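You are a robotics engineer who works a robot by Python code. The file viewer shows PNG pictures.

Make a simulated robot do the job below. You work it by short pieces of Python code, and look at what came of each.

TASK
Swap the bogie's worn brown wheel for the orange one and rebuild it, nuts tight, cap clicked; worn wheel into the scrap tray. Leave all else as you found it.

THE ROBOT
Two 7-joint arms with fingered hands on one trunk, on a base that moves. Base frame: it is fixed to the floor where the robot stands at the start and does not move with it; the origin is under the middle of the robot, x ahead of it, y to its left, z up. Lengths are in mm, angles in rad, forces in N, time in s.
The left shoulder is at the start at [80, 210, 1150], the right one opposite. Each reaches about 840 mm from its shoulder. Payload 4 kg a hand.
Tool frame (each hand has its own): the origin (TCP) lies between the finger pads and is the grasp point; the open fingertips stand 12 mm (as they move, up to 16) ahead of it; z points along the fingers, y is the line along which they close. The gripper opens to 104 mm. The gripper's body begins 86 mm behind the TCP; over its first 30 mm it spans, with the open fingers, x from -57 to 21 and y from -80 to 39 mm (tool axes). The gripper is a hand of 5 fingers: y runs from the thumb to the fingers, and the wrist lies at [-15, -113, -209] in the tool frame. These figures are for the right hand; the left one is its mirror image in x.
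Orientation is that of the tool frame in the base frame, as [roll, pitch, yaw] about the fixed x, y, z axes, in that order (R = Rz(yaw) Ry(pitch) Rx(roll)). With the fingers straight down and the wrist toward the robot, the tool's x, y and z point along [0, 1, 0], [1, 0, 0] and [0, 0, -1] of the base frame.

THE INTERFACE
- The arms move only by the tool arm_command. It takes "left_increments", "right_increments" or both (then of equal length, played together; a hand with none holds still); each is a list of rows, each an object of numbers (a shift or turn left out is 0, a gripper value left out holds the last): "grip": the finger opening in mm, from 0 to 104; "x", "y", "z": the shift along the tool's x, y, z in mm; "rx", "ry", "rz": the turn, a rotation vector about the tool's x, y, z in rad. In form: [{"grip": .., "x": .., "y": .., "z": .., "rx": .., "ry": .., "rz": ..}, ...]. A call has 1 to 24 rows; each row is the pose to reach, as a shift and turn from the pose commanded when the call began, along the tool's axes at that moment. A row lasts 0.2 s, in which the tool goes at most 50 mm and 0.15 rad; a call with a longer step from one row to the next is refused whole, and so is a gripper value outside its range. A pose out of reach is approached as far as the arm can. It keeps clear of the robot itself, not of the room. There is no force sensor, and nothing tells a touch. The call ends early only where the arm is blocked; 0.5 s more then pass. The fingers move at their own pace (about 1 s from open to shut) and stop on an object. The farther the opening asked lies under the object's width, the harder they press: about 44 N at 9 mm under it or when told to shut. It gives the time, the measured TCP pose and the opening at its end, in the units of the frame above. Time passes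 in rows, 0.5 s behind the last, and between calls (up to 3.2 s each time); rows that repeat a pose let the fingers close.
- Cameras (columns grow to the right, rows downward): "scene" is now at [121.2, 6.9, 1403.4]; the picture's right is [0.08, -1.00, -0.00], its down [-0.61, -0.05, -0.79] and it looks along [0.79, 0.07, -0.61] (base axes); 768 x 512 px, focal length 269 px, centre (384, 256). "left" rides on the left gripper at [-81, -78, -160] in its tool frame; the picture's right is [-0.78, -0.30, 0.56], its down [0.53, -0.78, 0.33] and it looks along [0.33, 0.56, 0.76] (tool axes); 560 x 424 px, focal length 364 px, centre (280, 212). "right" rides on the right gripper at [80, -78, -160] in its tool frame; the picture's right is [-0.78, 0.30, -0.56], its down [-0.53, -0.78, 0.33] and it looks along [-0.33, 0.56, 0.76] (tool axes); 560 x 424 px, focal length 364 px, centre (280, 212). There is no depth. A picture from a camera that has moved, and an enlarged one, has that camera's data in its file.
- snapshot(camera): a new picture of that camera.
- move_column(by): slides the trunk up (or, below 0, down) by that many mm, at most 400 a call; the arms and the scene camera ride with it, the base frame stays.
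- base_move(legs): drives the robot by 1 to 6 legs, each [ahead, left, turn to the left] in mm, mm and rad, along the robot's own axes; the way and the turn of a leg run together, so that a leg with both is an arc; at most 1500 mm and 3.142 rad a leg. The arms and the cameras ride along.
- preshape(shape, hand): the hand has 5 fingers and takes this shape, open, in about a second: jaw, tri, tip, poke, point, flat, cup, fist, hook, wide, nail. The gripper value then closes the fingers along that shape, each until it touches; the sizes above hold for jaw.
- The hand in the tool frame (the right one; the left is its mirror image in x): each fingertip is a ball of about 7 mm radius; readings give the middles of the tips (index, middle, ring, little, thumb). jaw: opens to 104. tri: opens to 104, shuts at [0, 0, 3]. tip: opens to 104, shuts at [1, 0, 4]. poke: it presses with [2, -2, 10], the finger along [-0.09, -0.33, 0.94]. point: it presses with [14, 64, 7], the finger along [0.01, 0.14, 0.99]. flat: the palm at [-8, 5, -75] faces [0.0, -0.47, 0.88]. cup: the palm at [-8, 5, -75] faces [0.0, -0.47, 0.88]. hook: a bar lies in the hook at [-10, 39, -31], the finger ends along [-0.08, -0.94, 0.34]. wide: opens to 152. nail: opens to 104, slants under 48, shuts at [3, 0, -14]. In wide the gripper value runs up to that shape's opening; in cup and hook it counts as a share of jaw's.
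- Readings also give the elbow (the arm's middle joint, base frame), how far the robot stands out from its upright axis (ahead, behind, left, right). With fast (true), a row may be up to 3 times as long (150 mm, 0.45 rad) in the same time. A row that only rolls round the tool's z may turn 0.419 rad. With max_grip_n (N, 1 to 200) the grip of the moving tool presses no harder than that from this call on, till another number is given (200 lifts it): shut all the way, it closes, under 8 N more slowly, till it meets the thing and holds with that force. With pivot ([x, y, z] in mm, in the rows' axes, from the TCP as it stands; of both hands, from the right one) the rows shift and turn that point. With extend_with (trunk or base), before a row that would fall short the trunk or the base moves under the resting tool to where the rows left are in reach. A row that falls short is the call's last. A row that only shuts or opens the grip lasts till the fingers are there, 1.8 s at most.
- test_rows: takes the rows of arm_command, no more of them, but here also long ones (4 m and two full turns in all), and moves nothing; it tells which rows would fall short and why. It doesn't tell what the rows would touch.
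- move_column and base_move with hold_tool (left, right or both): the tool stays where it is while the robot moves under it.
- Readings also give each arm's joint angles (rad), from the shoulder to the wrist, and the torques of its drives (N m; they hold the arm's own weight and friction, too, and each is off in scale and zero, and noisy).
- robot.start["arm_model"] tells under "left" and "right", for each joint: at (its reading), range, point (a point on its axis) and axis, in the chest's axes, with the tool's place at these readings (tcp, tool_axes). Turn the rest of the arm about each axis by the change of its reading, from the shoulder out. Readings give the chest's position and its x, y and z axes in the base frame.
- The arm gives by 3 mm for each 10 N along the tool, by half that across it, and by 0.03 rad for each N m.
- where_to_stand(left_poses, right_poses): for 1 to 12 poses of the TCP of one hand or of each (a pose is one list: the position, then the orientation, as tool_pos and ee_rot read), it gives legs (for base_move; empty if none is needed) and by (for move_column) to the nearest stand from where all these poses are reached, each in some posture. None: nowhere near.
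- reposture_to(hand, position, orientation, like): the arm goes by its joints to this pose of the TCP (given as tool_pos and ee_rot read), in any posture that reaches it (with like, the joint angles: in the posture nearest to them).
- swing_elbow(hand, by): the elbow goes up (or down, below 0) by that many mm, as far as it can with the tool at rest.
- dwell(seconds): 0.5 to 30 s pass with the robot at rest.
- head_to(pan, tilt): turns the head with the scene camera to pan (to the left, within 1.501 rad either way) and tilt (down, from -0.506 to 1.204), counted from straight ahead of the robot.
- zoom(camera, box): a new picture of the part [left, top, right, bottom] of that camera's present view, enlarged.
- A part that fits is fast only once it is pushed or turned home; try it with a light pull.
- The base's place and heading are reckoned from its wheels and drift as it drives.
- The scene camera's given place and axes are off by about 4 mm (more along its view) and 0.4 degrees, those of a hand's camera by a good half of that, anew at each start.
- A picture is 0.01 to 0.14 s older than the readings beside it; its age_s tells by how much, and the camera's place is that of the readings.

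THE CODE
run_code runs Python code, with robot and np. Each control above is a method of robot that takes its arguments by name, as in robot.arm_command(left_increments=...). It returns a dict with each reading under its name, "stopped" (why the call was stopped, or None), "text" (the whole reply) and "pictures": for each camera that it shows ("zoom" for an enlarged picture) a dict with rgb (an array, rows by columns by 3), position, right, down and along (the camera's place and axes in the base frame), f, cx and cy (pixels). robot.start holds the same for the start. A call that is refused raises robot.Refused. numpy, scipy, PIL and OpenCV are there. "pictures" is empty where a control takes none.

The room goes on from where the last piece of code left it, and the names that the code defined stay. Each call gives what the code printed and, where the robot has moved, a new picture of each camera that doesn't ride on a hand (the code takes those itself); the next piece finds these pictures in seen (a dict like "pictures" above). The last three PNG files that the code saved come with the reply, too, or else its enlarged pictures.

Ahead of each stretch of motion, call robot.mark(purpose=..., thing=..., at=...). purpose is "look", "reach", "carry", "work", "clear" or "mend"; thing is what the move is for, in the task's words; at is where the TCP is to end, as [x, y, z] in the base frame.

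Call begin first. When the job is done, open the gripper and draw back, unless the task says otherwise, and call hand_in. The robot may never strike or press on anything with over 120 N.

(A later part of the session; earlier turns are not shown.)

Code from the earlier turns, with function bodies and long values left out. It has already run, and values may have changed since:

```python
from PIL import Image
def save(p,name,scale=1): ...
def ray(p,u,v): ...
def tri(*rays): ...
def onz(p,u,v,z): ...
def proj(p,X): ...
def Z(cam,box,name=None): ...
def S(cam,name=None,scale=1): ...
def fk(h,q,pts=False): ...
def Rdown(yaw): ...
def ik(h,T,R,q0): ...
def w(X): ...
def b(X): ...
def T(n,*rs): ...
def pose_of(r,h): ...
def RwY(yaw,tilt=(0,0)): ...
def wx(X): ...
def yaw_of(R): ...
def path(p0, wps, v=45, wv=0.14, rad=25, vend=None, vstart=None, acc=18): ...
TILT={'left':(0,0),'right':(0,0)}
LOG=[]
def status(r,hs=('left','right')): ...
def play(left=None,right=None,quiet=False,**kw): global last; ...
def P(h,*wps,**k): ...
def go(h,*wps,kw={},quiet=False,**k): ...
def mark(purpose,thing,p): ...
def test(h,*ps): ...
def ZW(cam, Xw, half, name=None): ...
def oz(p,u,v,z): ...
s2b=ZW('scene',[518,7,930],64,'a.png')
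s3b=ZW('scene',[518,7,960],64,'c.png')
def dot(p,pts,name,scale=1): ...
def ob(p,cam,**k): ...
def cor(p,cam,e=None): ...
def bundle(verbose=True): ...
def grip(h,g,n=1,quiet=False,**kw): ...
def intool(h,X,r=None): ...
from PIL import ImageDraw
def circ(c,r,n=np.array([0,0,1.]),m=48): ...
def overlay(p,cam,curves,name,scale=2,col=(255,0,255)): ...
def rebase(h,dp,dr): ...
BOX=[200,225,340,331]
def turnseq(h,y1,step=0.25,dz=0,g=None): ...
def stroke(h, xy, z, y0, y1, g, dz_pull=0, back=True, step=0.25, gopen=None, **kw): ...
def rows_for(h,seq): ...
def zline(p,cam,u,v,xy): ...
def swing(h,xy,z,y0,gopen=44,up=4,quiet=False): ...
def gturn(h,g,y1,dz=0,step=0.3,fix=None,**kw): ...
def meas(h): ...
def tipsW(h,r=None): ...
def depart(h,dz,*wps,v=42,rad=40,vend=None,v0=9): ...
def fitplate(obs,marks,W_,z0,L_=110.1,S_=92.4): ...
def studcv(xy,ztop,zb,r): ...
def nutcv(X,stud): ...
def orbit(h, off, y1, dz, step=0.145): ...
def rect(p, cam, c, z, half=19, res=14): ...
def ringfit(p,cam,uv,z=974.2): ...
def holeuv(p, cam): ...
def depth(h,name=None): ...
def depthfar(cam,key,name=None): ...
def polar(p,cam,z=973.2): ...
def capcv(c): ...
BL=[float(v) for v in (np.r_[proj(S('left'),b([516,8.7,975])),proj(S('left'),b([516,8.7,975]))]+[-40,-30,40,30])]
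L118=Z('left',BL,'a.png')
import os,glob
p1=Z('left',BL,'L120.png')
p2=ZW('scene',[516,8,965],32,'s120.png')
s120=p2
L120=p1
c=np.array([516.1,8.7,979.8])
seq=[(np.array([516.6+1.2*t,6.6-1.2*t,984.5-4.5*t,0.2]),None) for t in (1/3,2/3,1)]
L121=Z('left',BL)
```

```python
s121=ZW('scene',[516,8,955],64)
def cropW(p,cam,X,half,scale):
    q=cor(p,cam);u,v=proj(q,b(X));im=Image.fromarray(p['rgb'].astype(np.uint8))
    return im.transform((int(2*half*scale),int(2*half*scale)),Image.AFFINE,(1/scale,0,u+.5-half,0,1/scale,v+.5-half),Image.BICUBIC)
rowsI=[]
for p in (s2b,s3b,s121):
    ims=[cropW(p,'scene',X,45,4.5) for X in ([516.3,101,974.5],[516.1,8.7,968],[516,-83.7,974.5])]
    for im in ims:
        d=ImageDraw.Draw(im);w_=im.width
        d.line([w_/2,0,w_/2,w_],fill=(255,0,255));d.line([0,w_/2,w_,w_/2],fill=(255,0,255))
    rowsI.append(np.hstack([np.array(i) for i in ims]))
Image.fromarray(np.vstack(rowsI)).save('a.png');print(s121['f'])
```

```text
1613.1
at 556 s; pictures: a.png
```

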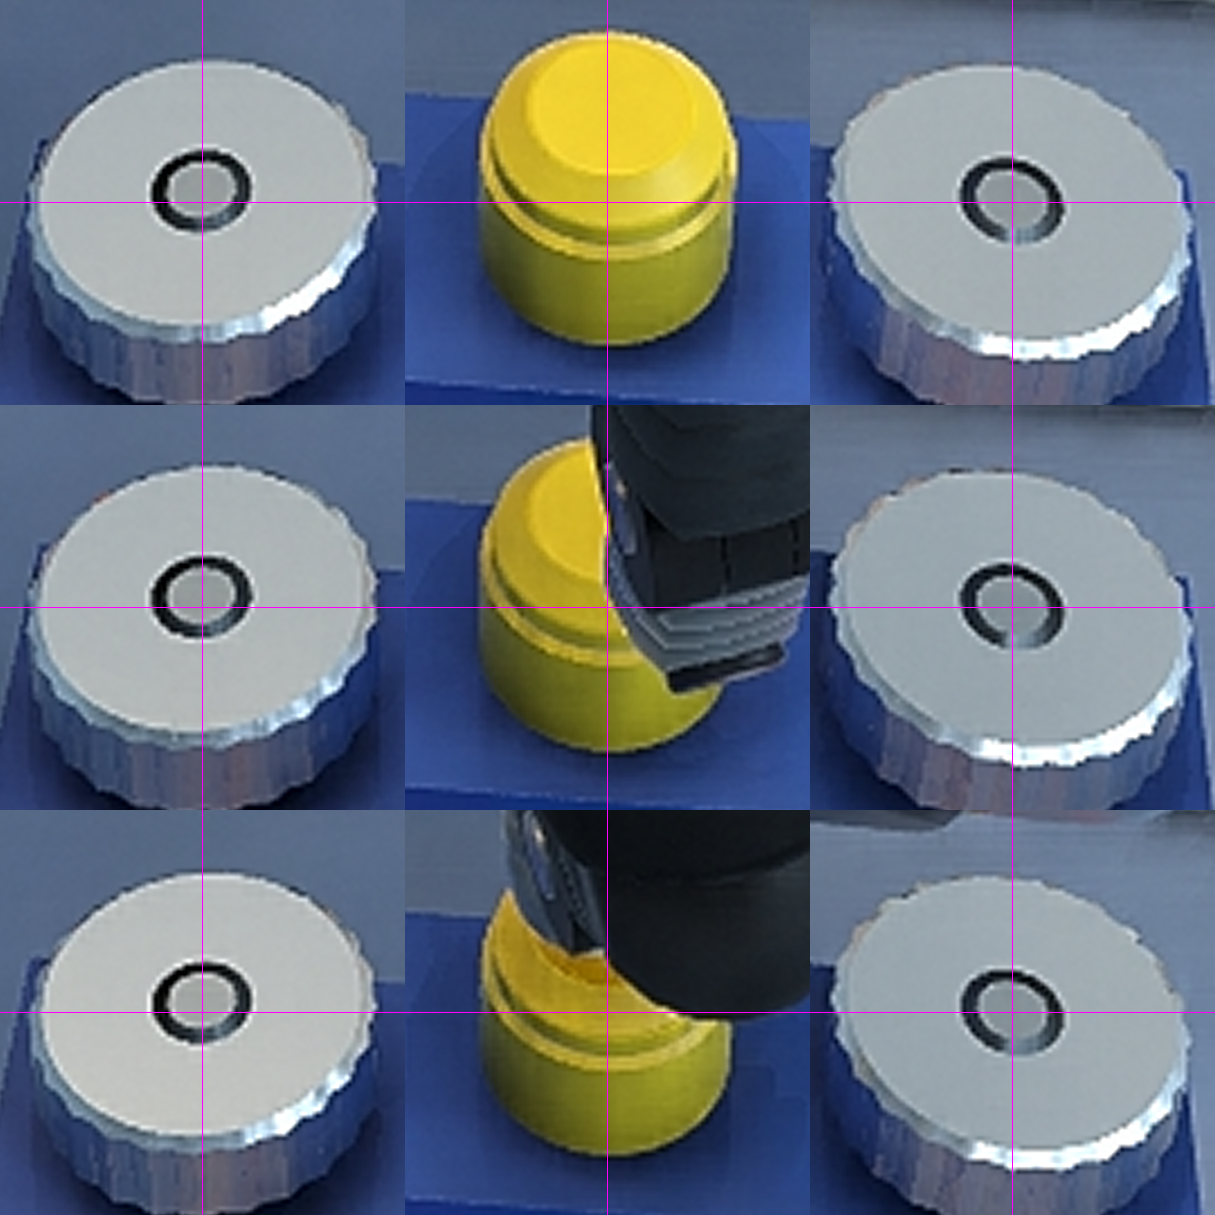

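```python
for i,(cu,r) in enumerate(LOG[:14]):
    print(i,r['t'],np.round(cu['right'],2),np.round(wx(r['right_tool_pos']),1),r['right_gripper_width'],r['right_shape'],r['right_joint torques'],r['right_fingertips'][0],r['right_fingertips'][1],r['right_fingertips'][4])
print()
n=len(LOG)
for i,(cu,r) in enumerate(LOG[-16:]):
    print(n-16+i,r['t'],np.round(cu['right'],2),np.round(wx(r['right_tool_pos']),1),r['right_gripper_width'],r['right_shape'],r['right_joint torques'],r['right_fingertips'][0],r['right_fingertips'][1],r['right_fingertips'][4])
print(TILT)
```

```text
0 8.8 [5.180e+02 7.000e+00 1.015e+03 2.000e-01] [ 516.6    7.2 1015.9] 43.9 tri [0.34, 15.41, 4.93, 2.05, -1.21, 0.28, -0.08] [8.2, 29.6, 4.2] [-8.9, 30.3, 4.1] [-0.4, -31.4, 3.5]
1 9.7 [5.178e+02 7.400e+00 9.710e+02 2.000e-01] [515.3   7.5 971.3] 43.9 tri [-0.02, 15.54, 4.89, 2.51, -1.22, 0.34, -0.1] [8.2, 29.6, 4.2] [-8.9, 30.3, 4.1] [-0.4, -31.4, 3.5]
2 11.2 [5.178e+02 7.400e+00 9.710e+02 2.000e-01] [516.    6.  973.7] 15.6 tri [-0.63, 13.8, 4.35, 3.06, -0.31, 0.7, -0.07] [8.8, 15.7, 3.5] [-8.7, 14.5, 3.9] [-0.2, -11.8, 1.8]
3 12.7 [5.178e+02 7.400e+00 1.005e+03 2.000e-01] [ 516.4    6.8 1005.5] 3.1 tri [0.25, 15.96, 4.8, 1.83, -1.24, 0.36, -0.07] [11.3, 18.0, 5.9] [-10.1, -4.8, -3.8] [0.0, -6.6, 2.1]
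4 16.2 [ 5.45e+02 -1.95e+02  8.67e+02  2.00e-01] [ 543.7 -194.6  869.1] 1.4 tri [0.0, 12.88, 4.68, 4.06, -0.56, 0.54, -0.07] [9.0, 16.6, 6.1] [-9.5, -4.0, -2.6] [2.3, -8.3, 3.1]
5 17.1 [ 5.45e+02 -1.95e+02  8.61e+02  2.00e-01] [ 543.1 -194.6  863.6] 1.3 tri [-0.59, 11.3, 4.07, 3.76, 0.06, 0.32, -0.1] [11.3, 17.7, 6.1] [-9.7, -5.1, -2.5] [2.3, -8.3, 3.1]
6 18.7 [ 5.45e+02 -1.95e+02  8.61e+02  2.00e-01] [ 543.6 -194.5  862.7] 47.1 tri [0.24, 13.61, 4.66, 4.06, -0.55, 0.51, -0.08] [8.9, 31.1, 3.8] [-8.3, 29.6, 4.3] [-0.7, -30.9, 2.9]
7 22.3 [516.6 -85.3 992.   -1.2] [515.5 -83.9 993.6] 47.1 tri [-0.13, 17.96, 4.79, 0.4, -0.91, -0.56, -0.15] [9.3, 29.8, 4.4] [-8.3, 29.6, 4.3] [-0.7, -30.9, 2.9]
8 23.1 [516.8 -84.6 971.   -1.2] [516.9 -82.4 973. ] 47.2 tri [0.1, 15.49, 3.5, 0.71, -0.77, -0.28, -0.15] [9.3, 29.8, 4.4] [-8.3, 29.6, 4.3] [-1.0, -30.6, 2.2]
9 24.2 [516.8 -84.6 971.   -1.2] [516.9 -81.9 972.7] 24.0 tri [0.36, 16.47, 3.12, 0.21, -0.97, -0.52, -0.03] [8.8, 15.6, 2.4] [-8.5, 18.9, 3.4] [0.8, -17.9, 2.2]
10 28.1 [516.8 -84.6 971.    1.9] [512.6 -84.9 973.9] 21.1 tri [-0.14, 17.35, 4.7, 0.27, 0.22, 0.3, -0.18] [12.2, 13.9, 3.1] [-9.2, 18.9, 3.4] [-0.6, -21.1, 4.7]
11 29.2 [516.8 -84.6 971.    1.9] [515.6 -83.3 973.3] 49.0 tri [0.23, 17.91, 4.5, 0.58, 0.42, 0.09, -0.08] [9.2, 31.6, 4.1] [-9.0, 33.3, 3.1] [-0.1, -30.0, 3.3]
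12 33.5 [516.9  -85.3  971.3   -1.15] [515.5 -82.6 972.9] 25.6 tri [0.9, 17.31, 3.27, -0.77, -1.11, -0.68, -0.03] [8.5, 18.7, 3.7] [-9.7, 17.8, 2.4] [-0.3, -18.9, 1.5]
13 37.4 [516.9  -85.3  972.8    1.95] [515.6 -84.6 973.8] 25.5 tri [-0.23, 18.71, 4.77, 0.58, 0.77, 0.15, -0.09] [9.0, 19.5, 4.3] [-8.7, 18.6, 2.8] [-0.6, -20.5, 3.8]

183 527.3 [ 5.200e+02 -2.050e+02  1.012e+03  6.000e-01] [ 518.6 -205.7 1012.9] 46.7 tri [0.03, 15.02, 5.63, 0.68, -0.16, 0.62, -0.03] [9.4, 29.5, 4.2] [-9.4, 29.2, 3.7] [0.6, -30.8, 2.5]
184 530.7 [ 5.200e+02 -2.050e+02  1.012e+03  6.000e-01] [ 518.7 -205.2 1013. ] 46.7 tri [0.12, 15.35, 5.68, 0.77, -0.2, 0.63, -0.05] [9.4, 29.5, 4.2] [-9.4, 29.2, 3.7] [0.6, -30.8, 2.5]
185 533.4 [ 5.200e+02 -2.050e+02  1.012e+03  6.000e-01] [ 519.2 -207.8 1012.4] 46.7 tri [-0.28, 14.86, 5.85, 0.48, -0.21, 0.61, -0.07] [9.4, 29.5, 4.2] [-9.4, 29.2, 3.7] [0.6, -30.8, 2.5]
186 535.3 [ 5.200e+02 -2.050e+02  1.012e+03  6.000e-01] [ 519.  -205.9 1012.5] 46.7 tri [0.18, 15.0, 5.66, 0.57, -0.17, 0.66, -0.1] [9.4, 29.5, 4.2] [-9.4, 29.2, 3.7] [0.6, -30.8, 2.5]
187 538.4 [ 5.4468e+02 -1.8274e+02  8.9000e+02  2.0000e-01] [ 543.9 -181.7  890.1] 36.6 tri [-0.42, 14.5, 5.36, 2.03, -0.82, 0.41, -0.08] [8.2, 25.3, 4.5] [-9.2, 25.6, 2.9] [-0.2, -27.2, 2.7]
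188 539.5 [ 5.4437e+02 -1.8361e+02  8.6130e+02  2.0000e-01] [ 545.8 -182.7  861.4] 36.7 tri [-0.25, 13.77, 4.63, 1.77, -0.74, 0.37, -0.13] [8.2, 25.3, 4.5] [-9.2, 25.6, 2.9] [-0.2, -27.2, 2.7]
189 540.8 [ 5.4437e+02 -1.8361e+02  8.6130e+02  2.0000e-01] [ 545.7 -183.   861.1] 18.5 tri [0.08, 14.61, 5.25, 2.6, -0.7, 0.36, -0.08] [7.8, 15.5, 3.1] [-9.3, 15.1, 3.0] [-0.6, -13.6, 2.2]
190 544.3 [5.165e+02 8.400e+00 9.895e+02 2.000e-01] [516.7   9.5 990.2] 18.2 tri [0.15, 16.88, 5.56, 1.04, -1.1, 0.2, -0.05] [7.8, 15.5, 3.1] [-9.3, 15.1, 3.0] [1.6, -12.6, 1.5]
191 545.0 [5.14e+02 6.70e+00 9.87e+02 2.00e-01] [512.9   7.  987.8] 18.2 tri [-0.03, 15.94, 5.15, 0.81, -1.31, 0.18, -0.03] [7.8, 15.5, 3.1] [-9.7, 13.8, 2.8] [1.6, -12.6, 1.5]
192 546.5 [5.145e+02 7.200e+00 9.740e+02 2.000e-01] [515.2   9.6 974.6] 18.9 tri [0.29, 15.28, 4.93, 0.98, -1.33, 0.12, -0.15] [8.7, 15.2, 3.1] [-9.7, 13.8, 2.8] [0.4, -12.9, 1.6]
193 547.7 [5.147e+02 7.800e+00 9.675e+02 2.000e-01] [513.2   9.6 971. ] 19.0 tri [0.41, 13.91, 3.35, -0.1, -1.02, 0.11, -0.16] [7.8, 10.9, 1.2] [-9.7, 11.9, 2.3] [-0.7, -9.2, 0.3]
194 549.3 [5.147e+02 7.800e+00 9.710e+02 2.000e-01] [513.1   8.6 971.3] 38.4 tri [0.45, 17.04, 5.42, 0.6, -1.1, 0.21, -0.13] [9.9, 27.0, 4.2] [-8.8, 25.5, 4.5] [0.1, -27.2, 3.1]
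195 550.6 [5.163e+02 8.000e+00 1.000e+03 2.000e-01] [514.7   8.3 999.6] 38.4 tri [0.27, 16.02, 5.18, 1.21, -1.32, 0.21, -0.12] [9.9, 27.0, 4.2] [-8.8, 25.5, 4.5] [0.1, -27.2, 3.1]
196 553.3 [5.196e+02 6.900e+00 9.920e+02 2.000e-01] [519.    7.2 992.5] 0.0 poke [0.17, 16.33, 5.28, 1.19, -1.1, 0.19, -0.02] [1.9, 0.8, 3.7] [-8.6, -4.1, -46.6] [6.0, -1.9, -41.2]
197 554.5 [5.166e+02 6.600e+00 9.845e+02 2.000e-01] [515.9   8.9 991.9] 0.0 poke [-0.26, 9.58, 0.95, 0.88, 0.74, -0.03, -0.15] [3.4, -2.3, 2.1] [-8.6, -4.1, -46.6] [6.0, -1.9, -41.2]
198 555.6 [5.178e+02 5.400e+00 9.800e+02 2.000e-01] [518.8   8.2 991.1] 0.0 poke [-0.11, 6.8, -1.82, 0.64, 2.11, -0.72, -0.36] [2.8, -2.3, 1.8] [-8.6, -4.1, -46.6] [6.0, -1.9, -41.2]
{'left': (0, 0), 'right': (0, 0)}
at 556 s; pictures: none, as the robot has not moved
```

```python
mark('clear','yellow cap',(516,7.5,1004))
go('right',(517.6,5.8,994,0.2),(516.2,7.4,1004,0.2),v=9,rad=4,vstart=4,vend=5)
L122=Z('left',BL);s122=ZW('scene',[516,8,955],64)
rowsI=[]
for p in (s2b,s122):
    ims=[cropW(p,'scene',X,45,4.5) for X in ([516.3,101,974.5],[516.1,8.7,968],[516,-83.7,974.5])]
    for im in ims:
        d=ImageDraw.Draw(im);w_=im.width
        d.line([w_/2,0,w_/2,w_],fill=(255,0,255));d.line([0,w_/2,w_,w_/2],fill=(255,0,255))
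    rowsI.append(np.hstack([np.array(i) for i in ims]))
Image.fromarray(np.vstack(rowsI)).save('a.png')
Image.fromarray(np.hstack([L118['rgb'],L121['rgb'],L122['rgb']]).astype(np.uint8)).save('b.png')
```

```text
right at [ 513.6    7.8 1005.1] yaw 0.203 err [-2.6  0.4  1.1] [-0.    -0.005  0.003] grip 0.0 tips [2.6, 0.7, 2.8] [-8.6, -4.1, -46.6] [6.0, -1.9, -41.2] 
   q [0.344, 1.499, -1.62, 1.691, 0.878, -1.288, 1.251] tq [0.23, 15.96, 5.38, 0.54, -1.09, 0.26, -0.12]
t 556.8 stopped None chest [   5.7    3.6 1245.5]
at 557 s; pictures: scene, a.png, b.png
```

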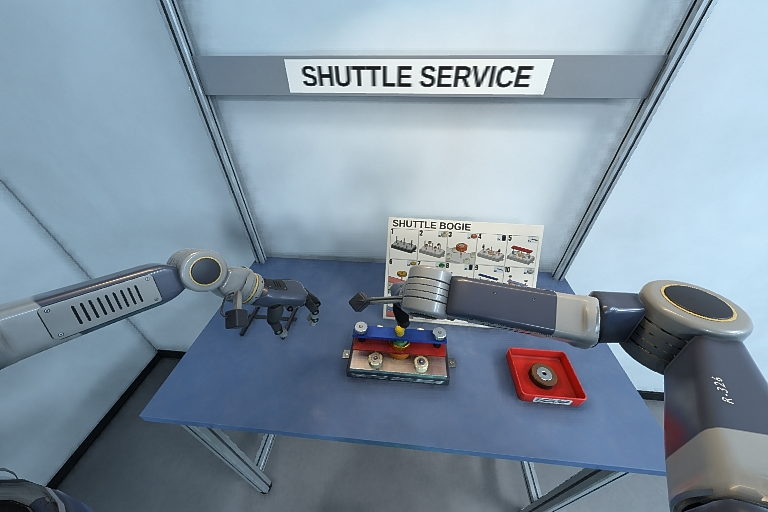

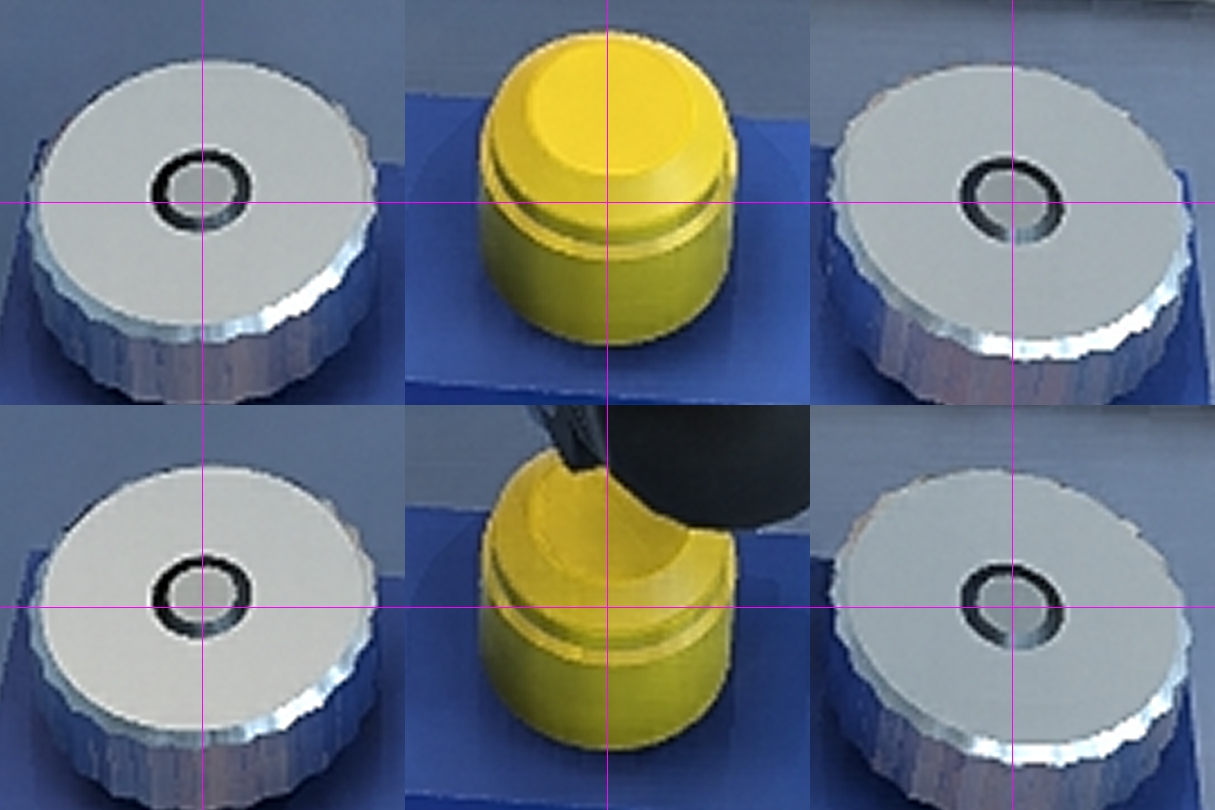

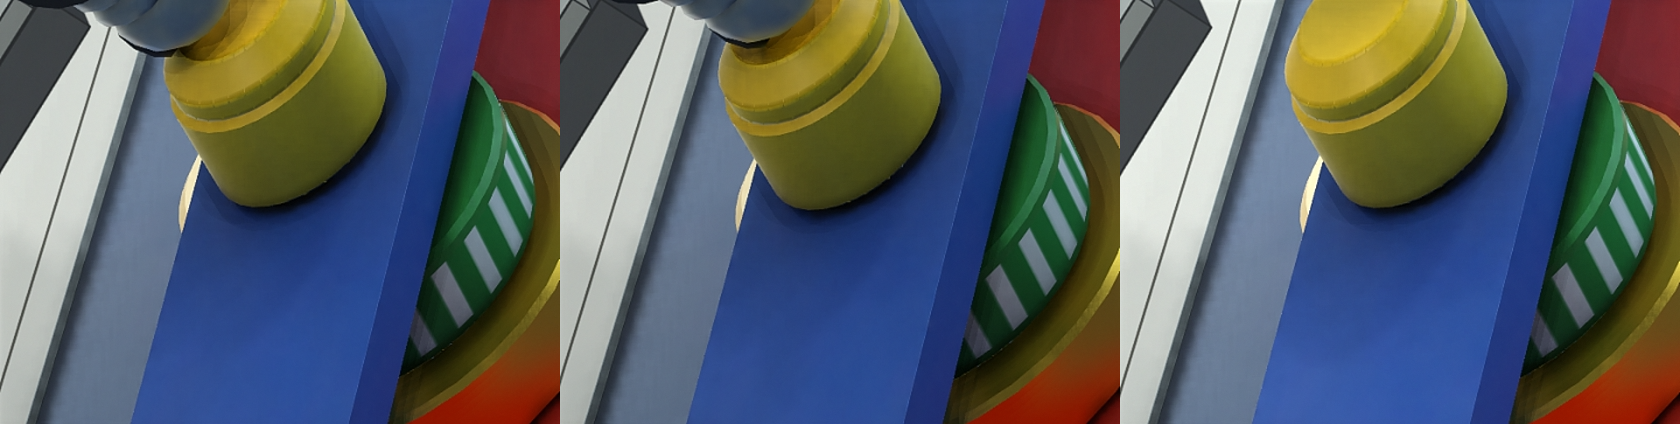

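```python
mark('reach','yellow cap',(515.3,7.8,972.5))
last=robot.preshape(shape='tri',hand='right')
print(last['right_gripper_width'],np.round(meas('right'),1))
seq=P('right',(516.4,7.3,995,0.2,36),(516.4,7.3,972,0.2),v=6,vstart=3,vend=4)
print(len(seq))
play(right=seq)
R123=Z('right',BOX,'a.png');L123=Z('left',BL,'b.png')
print([np.round(wx(t),1) for t in tipsW('right')])
```

```text
96.5 [ 513.6    7.8 1004.9]
6
right at [514.6   6.9 973.1] yaw 0.201 err [-1.8 -0.4  1.1] [-0.    -0.004  0.001] grip 33.8 tips [8.9, 23.0, 3.8] [-9.2, 23.8, 3.2] [-0.1, -21.4, 1.8] 
   q [0.342, 1.438, -1.686, 1.672, 0.803, -1.237, 1.285] tq [0.25, 16.5, 5.42, 0.9, -1.23, 0.18, -0.09]
t 559.4 stopped None chest [   5.7    3.  1247.9]
[array([535.4,  20.2, 969.4]), array([539.8,   2.7, 970. ]), array([ 512.5,  -19.1, 1029.8]), array([ 514.3,  -30.4, 1036.3]), array([493.6,   2.5, 971.2])]
at 559 s; pictures: scene, a.png, b.png
```

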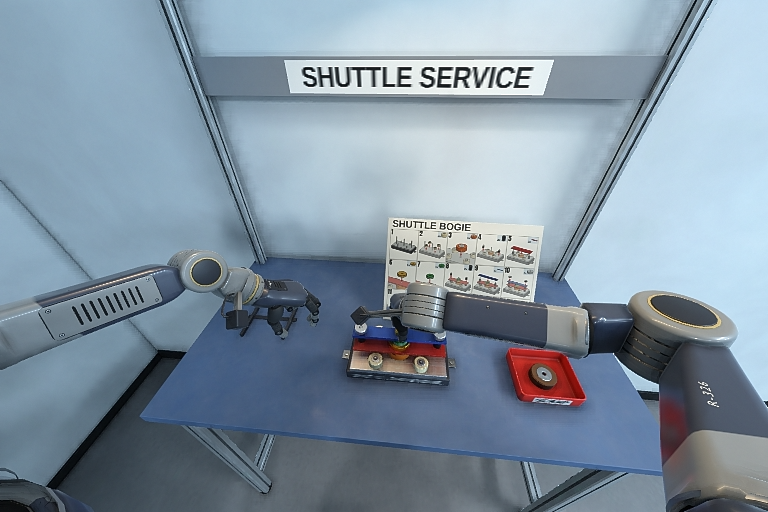

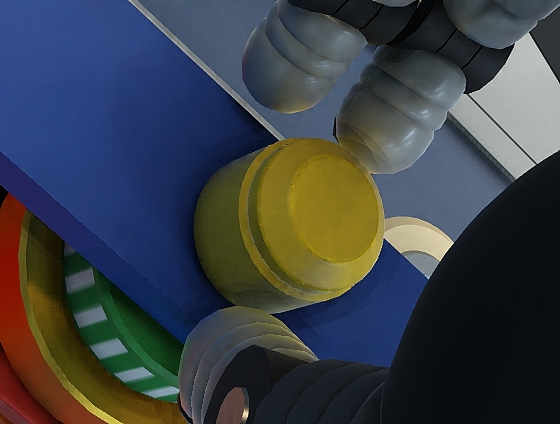

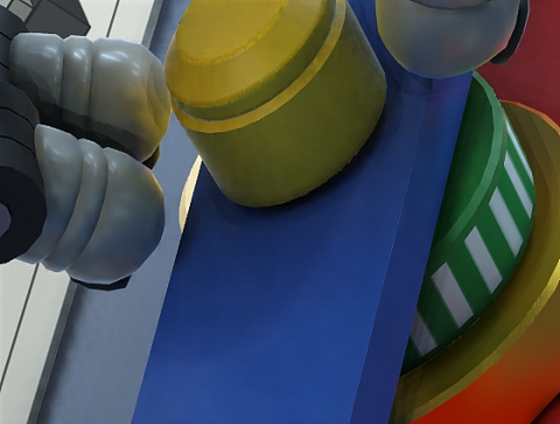

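```python
mark('work','yellow cap',(515,7.5,975))
grip('right',13.5,max_grip_n=10)
L124=Z('left',BL)
seq=[(np.array([516.4,7.3,972+3.5*t,0.2]),None) for t in (.5,1)]
play(right=seq)
L125=Z('left',BL)
Image.fromarray(np.hstack([L123['rgb'],L124['rgb'],L125['rgb']]).astype(np.uint8)).save('b.png')
R125=Z('right',BOX,'a.png')
```

```text
right at [514.7   8.5 972.3] yaw 0.203 err [-1.7  1.2  0.3] [-0.    -0.004  0.003] grip 16.8 tips [7.7, 11.5, 1.9] [-8.7, 11.4, 2.9] [1.1, -11.7, 0.9] 
   q [0.342, 1.438, -1.688, 1.674, 0.801, -1.236, 1.285] tq [-0.13, 17.05, 5.9, 0.66, -1.91, 0.29, -0.03]
t 560.7 stopped None chest [   5.4    3.  1247.8]
right at [514.7   7.4 974.3] yaw 0.203 err [-1.7  0.1 -1.2] [-0.003  0.001  0.003] grip 12.9 tips [8.6, 11.6, 3.3] [-9.4, 10.0, 2.2] [-0.6, -12.6, 1.6] 
   q [0.34, 1.44, -1.682, 1.672, 0.806, -1.241, 1.281] tq [-0.15, 19.41, 7.54, 0.55, -2.49, 0.52, 0.04]
t 561.7 stopped None chest [   5.7    2.7 1247.8]
at 562 s; pictures: scene, b.png, a.png
```

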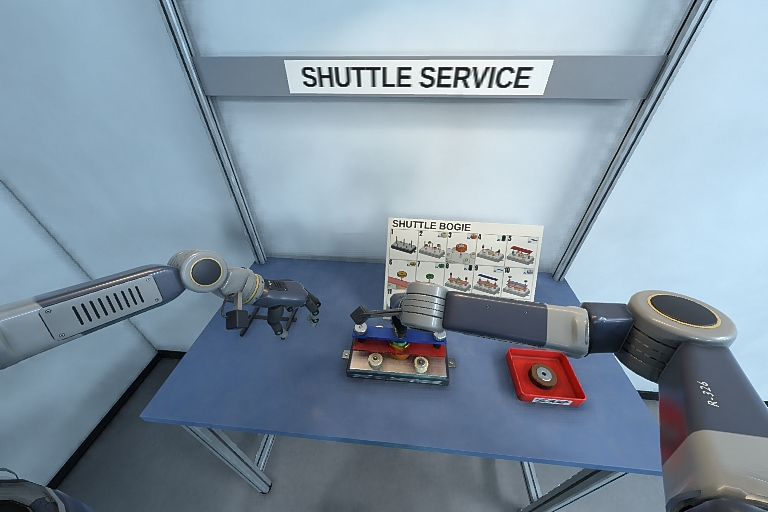

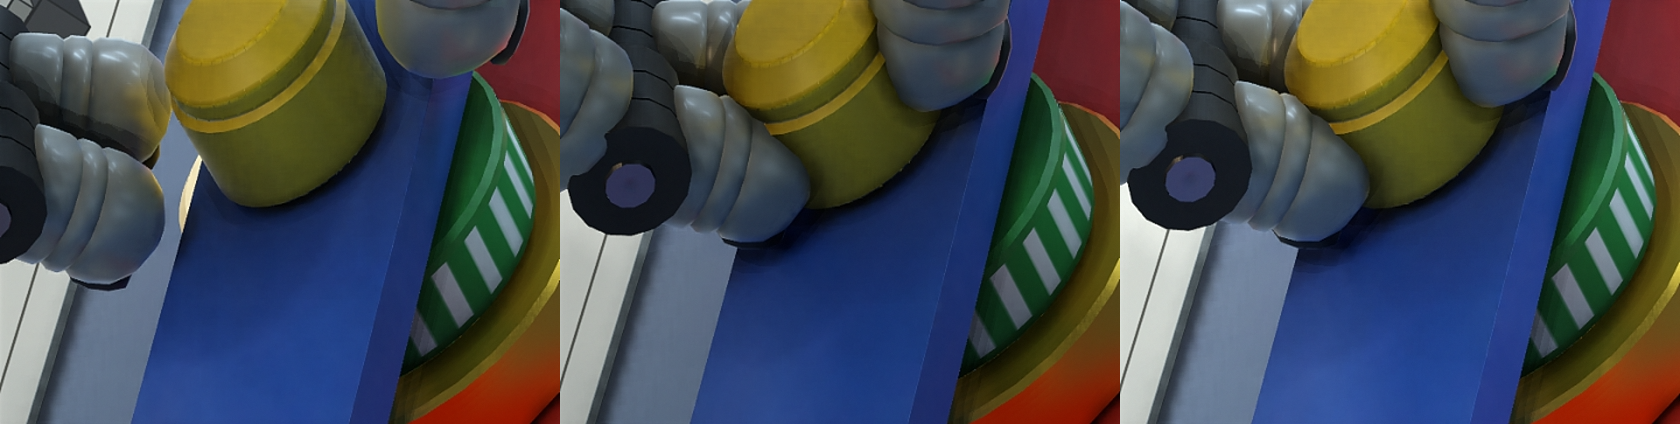

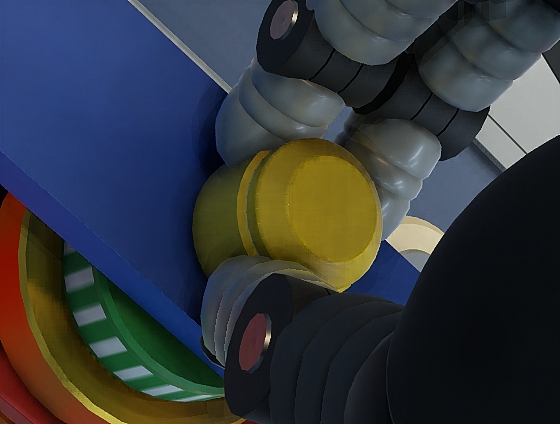

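```python
mark('clear','yellow cap',(450,-200,1045))
grip('right',44,max_grip_n=200)
L126=Z('left',BL)
Image.fromarray(np.hstack([L123['rgb'],L126['rgb']]).astype(np.uint8)).save('b.png')
sr=depart('right',24,(500,-30,1035,0.25),(450,-200,1045,0.6))
sl=P('left',(440,255,1045,-0.8),v=14)
print(len(sr),len(sl))
play(right=sr,left=sl)
s127=ZW('scene',[516,8,935],64,'a.png')
rowsI=[]
s127b=ZW('scene',[516,8,955],64)
for p in (s2b,s127b):
    ims=[cropW(p,'scene',X,45,4.5) for X in ([516.3,101,974.5],[516.1,8.7,968],[516,-83.7,974.5])]
    for im in ims:
        d=ImageDraw.Draw(im);w_=im.width
        d.line([w_/2,0,w_/2,w_],fill=(255,0,255));d.line([0,w_/2,w_,w_/2],fill=(255,0,255))
    rowsI.append(np.hstack([np.array(i) for i in ims]))
Image.fromarray(np.vstack(rowsI)).save('c.png')
```

```text
right at [514.8   8.4 976.5] yaw 0.201 err [-1.6  1.1  1. ] [-0.001 -0.006  0.001] grip 43.2 tips [9.1, 29.3, 4.9] [-9.1, 29.1, 4.2] [-0.8, -30.7, 3.1] 
   q [0.342, 1.443, -1.679, 1.676, 0.808, -1.243, 1.279] tq [-0.09, 16.15, 5.36, 1.06, -1.22, 0.16, -0.05]
t 563.2 stopped None chest [   5.6    3.2 1247.9]
12 5
left at [ 438.3  255.2 1043.7] yaw -0.802 err [-1.7  0.2 -1.3] [-0.003 -0.002 -0.002] grip 46.3 tips [-8.8, 30.3, 4.1] [10.5, 29.9, 4.4] [-0.2, -30.0, 2.7] 
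   q [1.382, 1.81, -1.696, 1.901, 2.033, -0.771, -0.454] tq [1.2, 11.01, 5.96, 0.28, 0.4, 0.84, -0.13]
right at [ 449.4 -199.5 1045.5] yaw 0.596 err [-0.6  0.5  0.5] [ 0.001 -0.009 -0.004] grip 43.2 tips [9.1, 29.3, 4.9] [-9.1, 29.1, 4.2] [-0.8, -30.7, 3.1] 
   q [1.251, 1.539, -1.499, 2.019, 1.445, -1.004, 0.202] tq [-0.32, 12.39, 5.03, -0.05, -0.39, 0.61, 0.0]
t 566.2 stopped None chest [   4.3    2.6 1242.9]
at 566 s; pictures: scene, b.png, a.png, c.png
```

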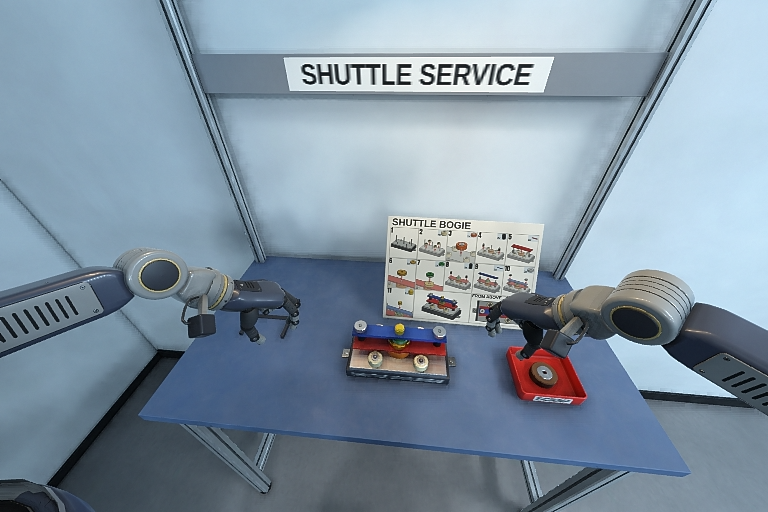

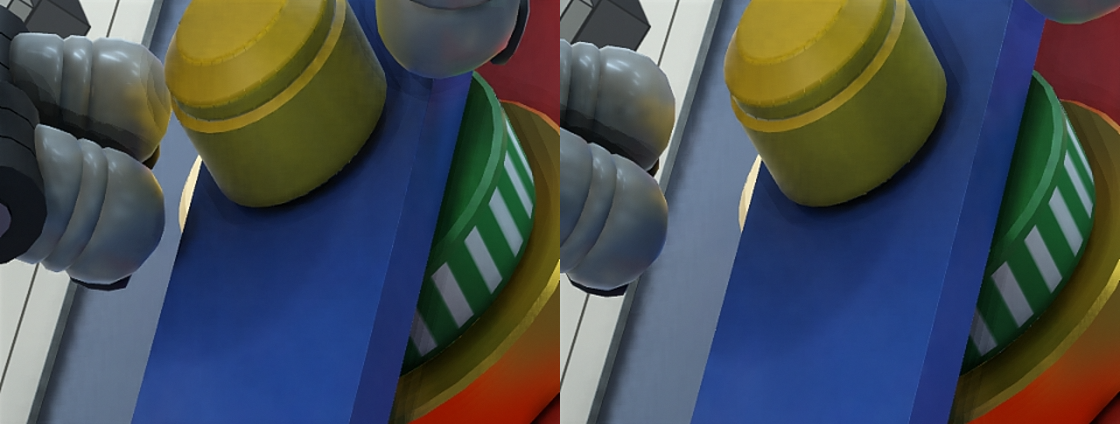

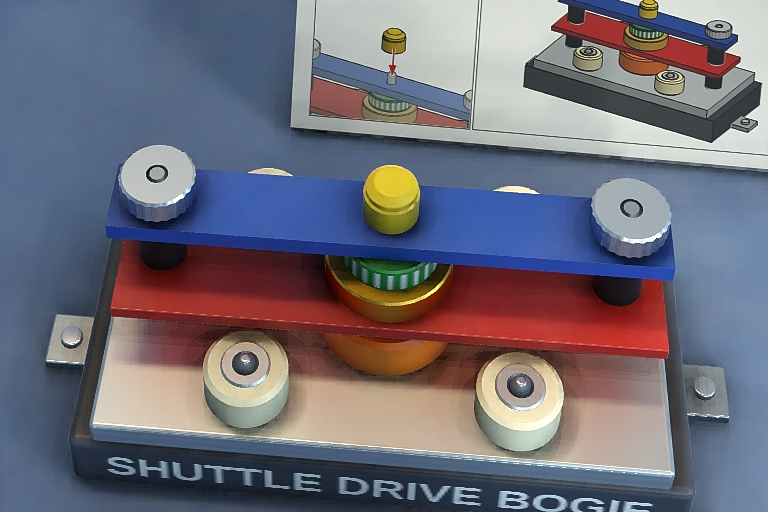

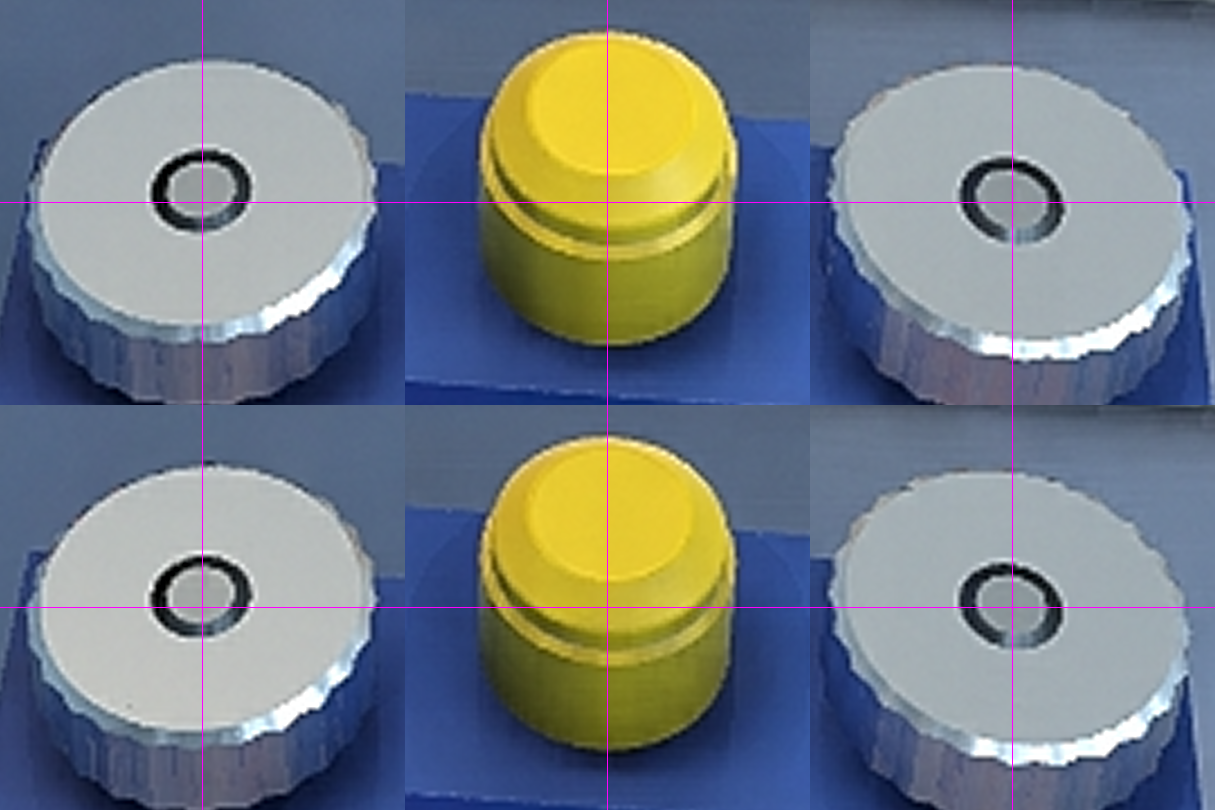

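```python
pa=Z('scene',[484,330,604,410],'a.png')
pb=Z('scene',[200,205,600,470],'b.png')
Image.fromarray(np.hstack([S('left')['rgb'],S('right')['rgb']]).astype(np.uint8)).save('c.png')
```

```text
at 566 s; pictures: a.png, b.png, c.png
```

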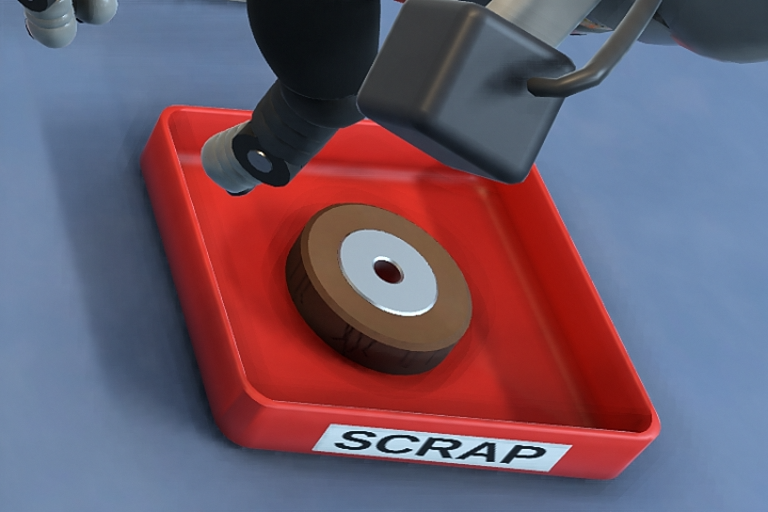

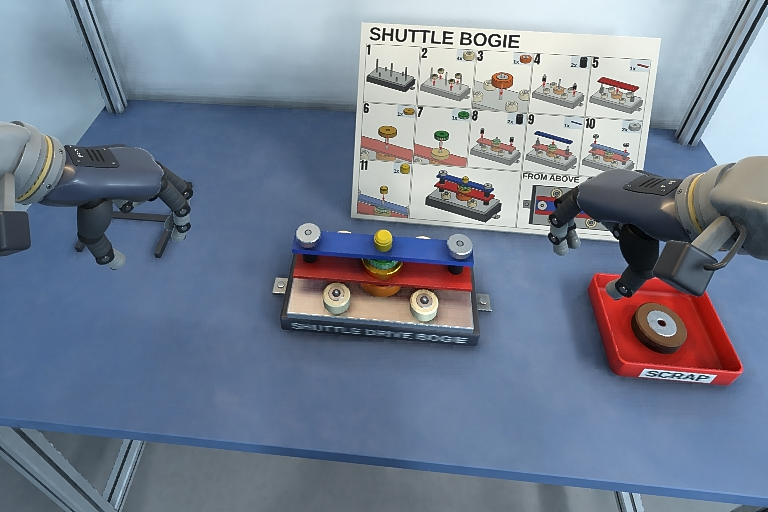

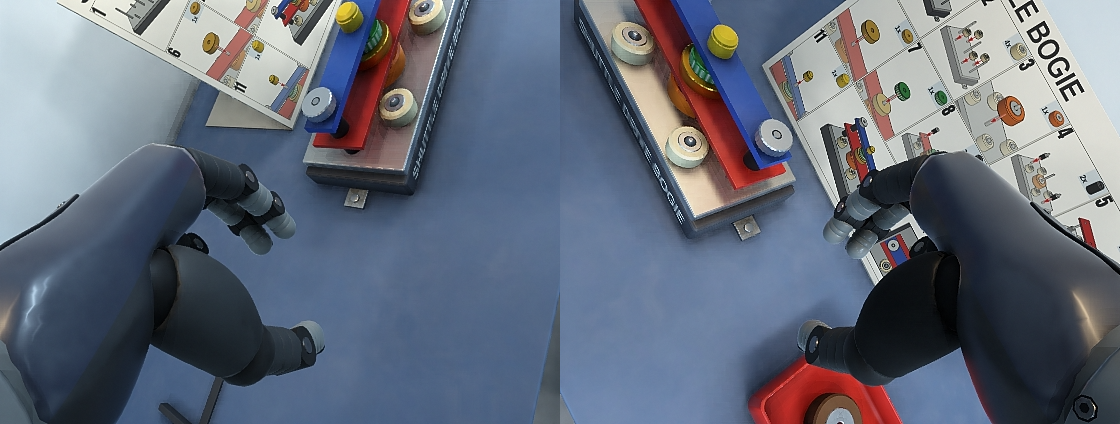

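Request:
hand_in()

```text
Handed in.
```

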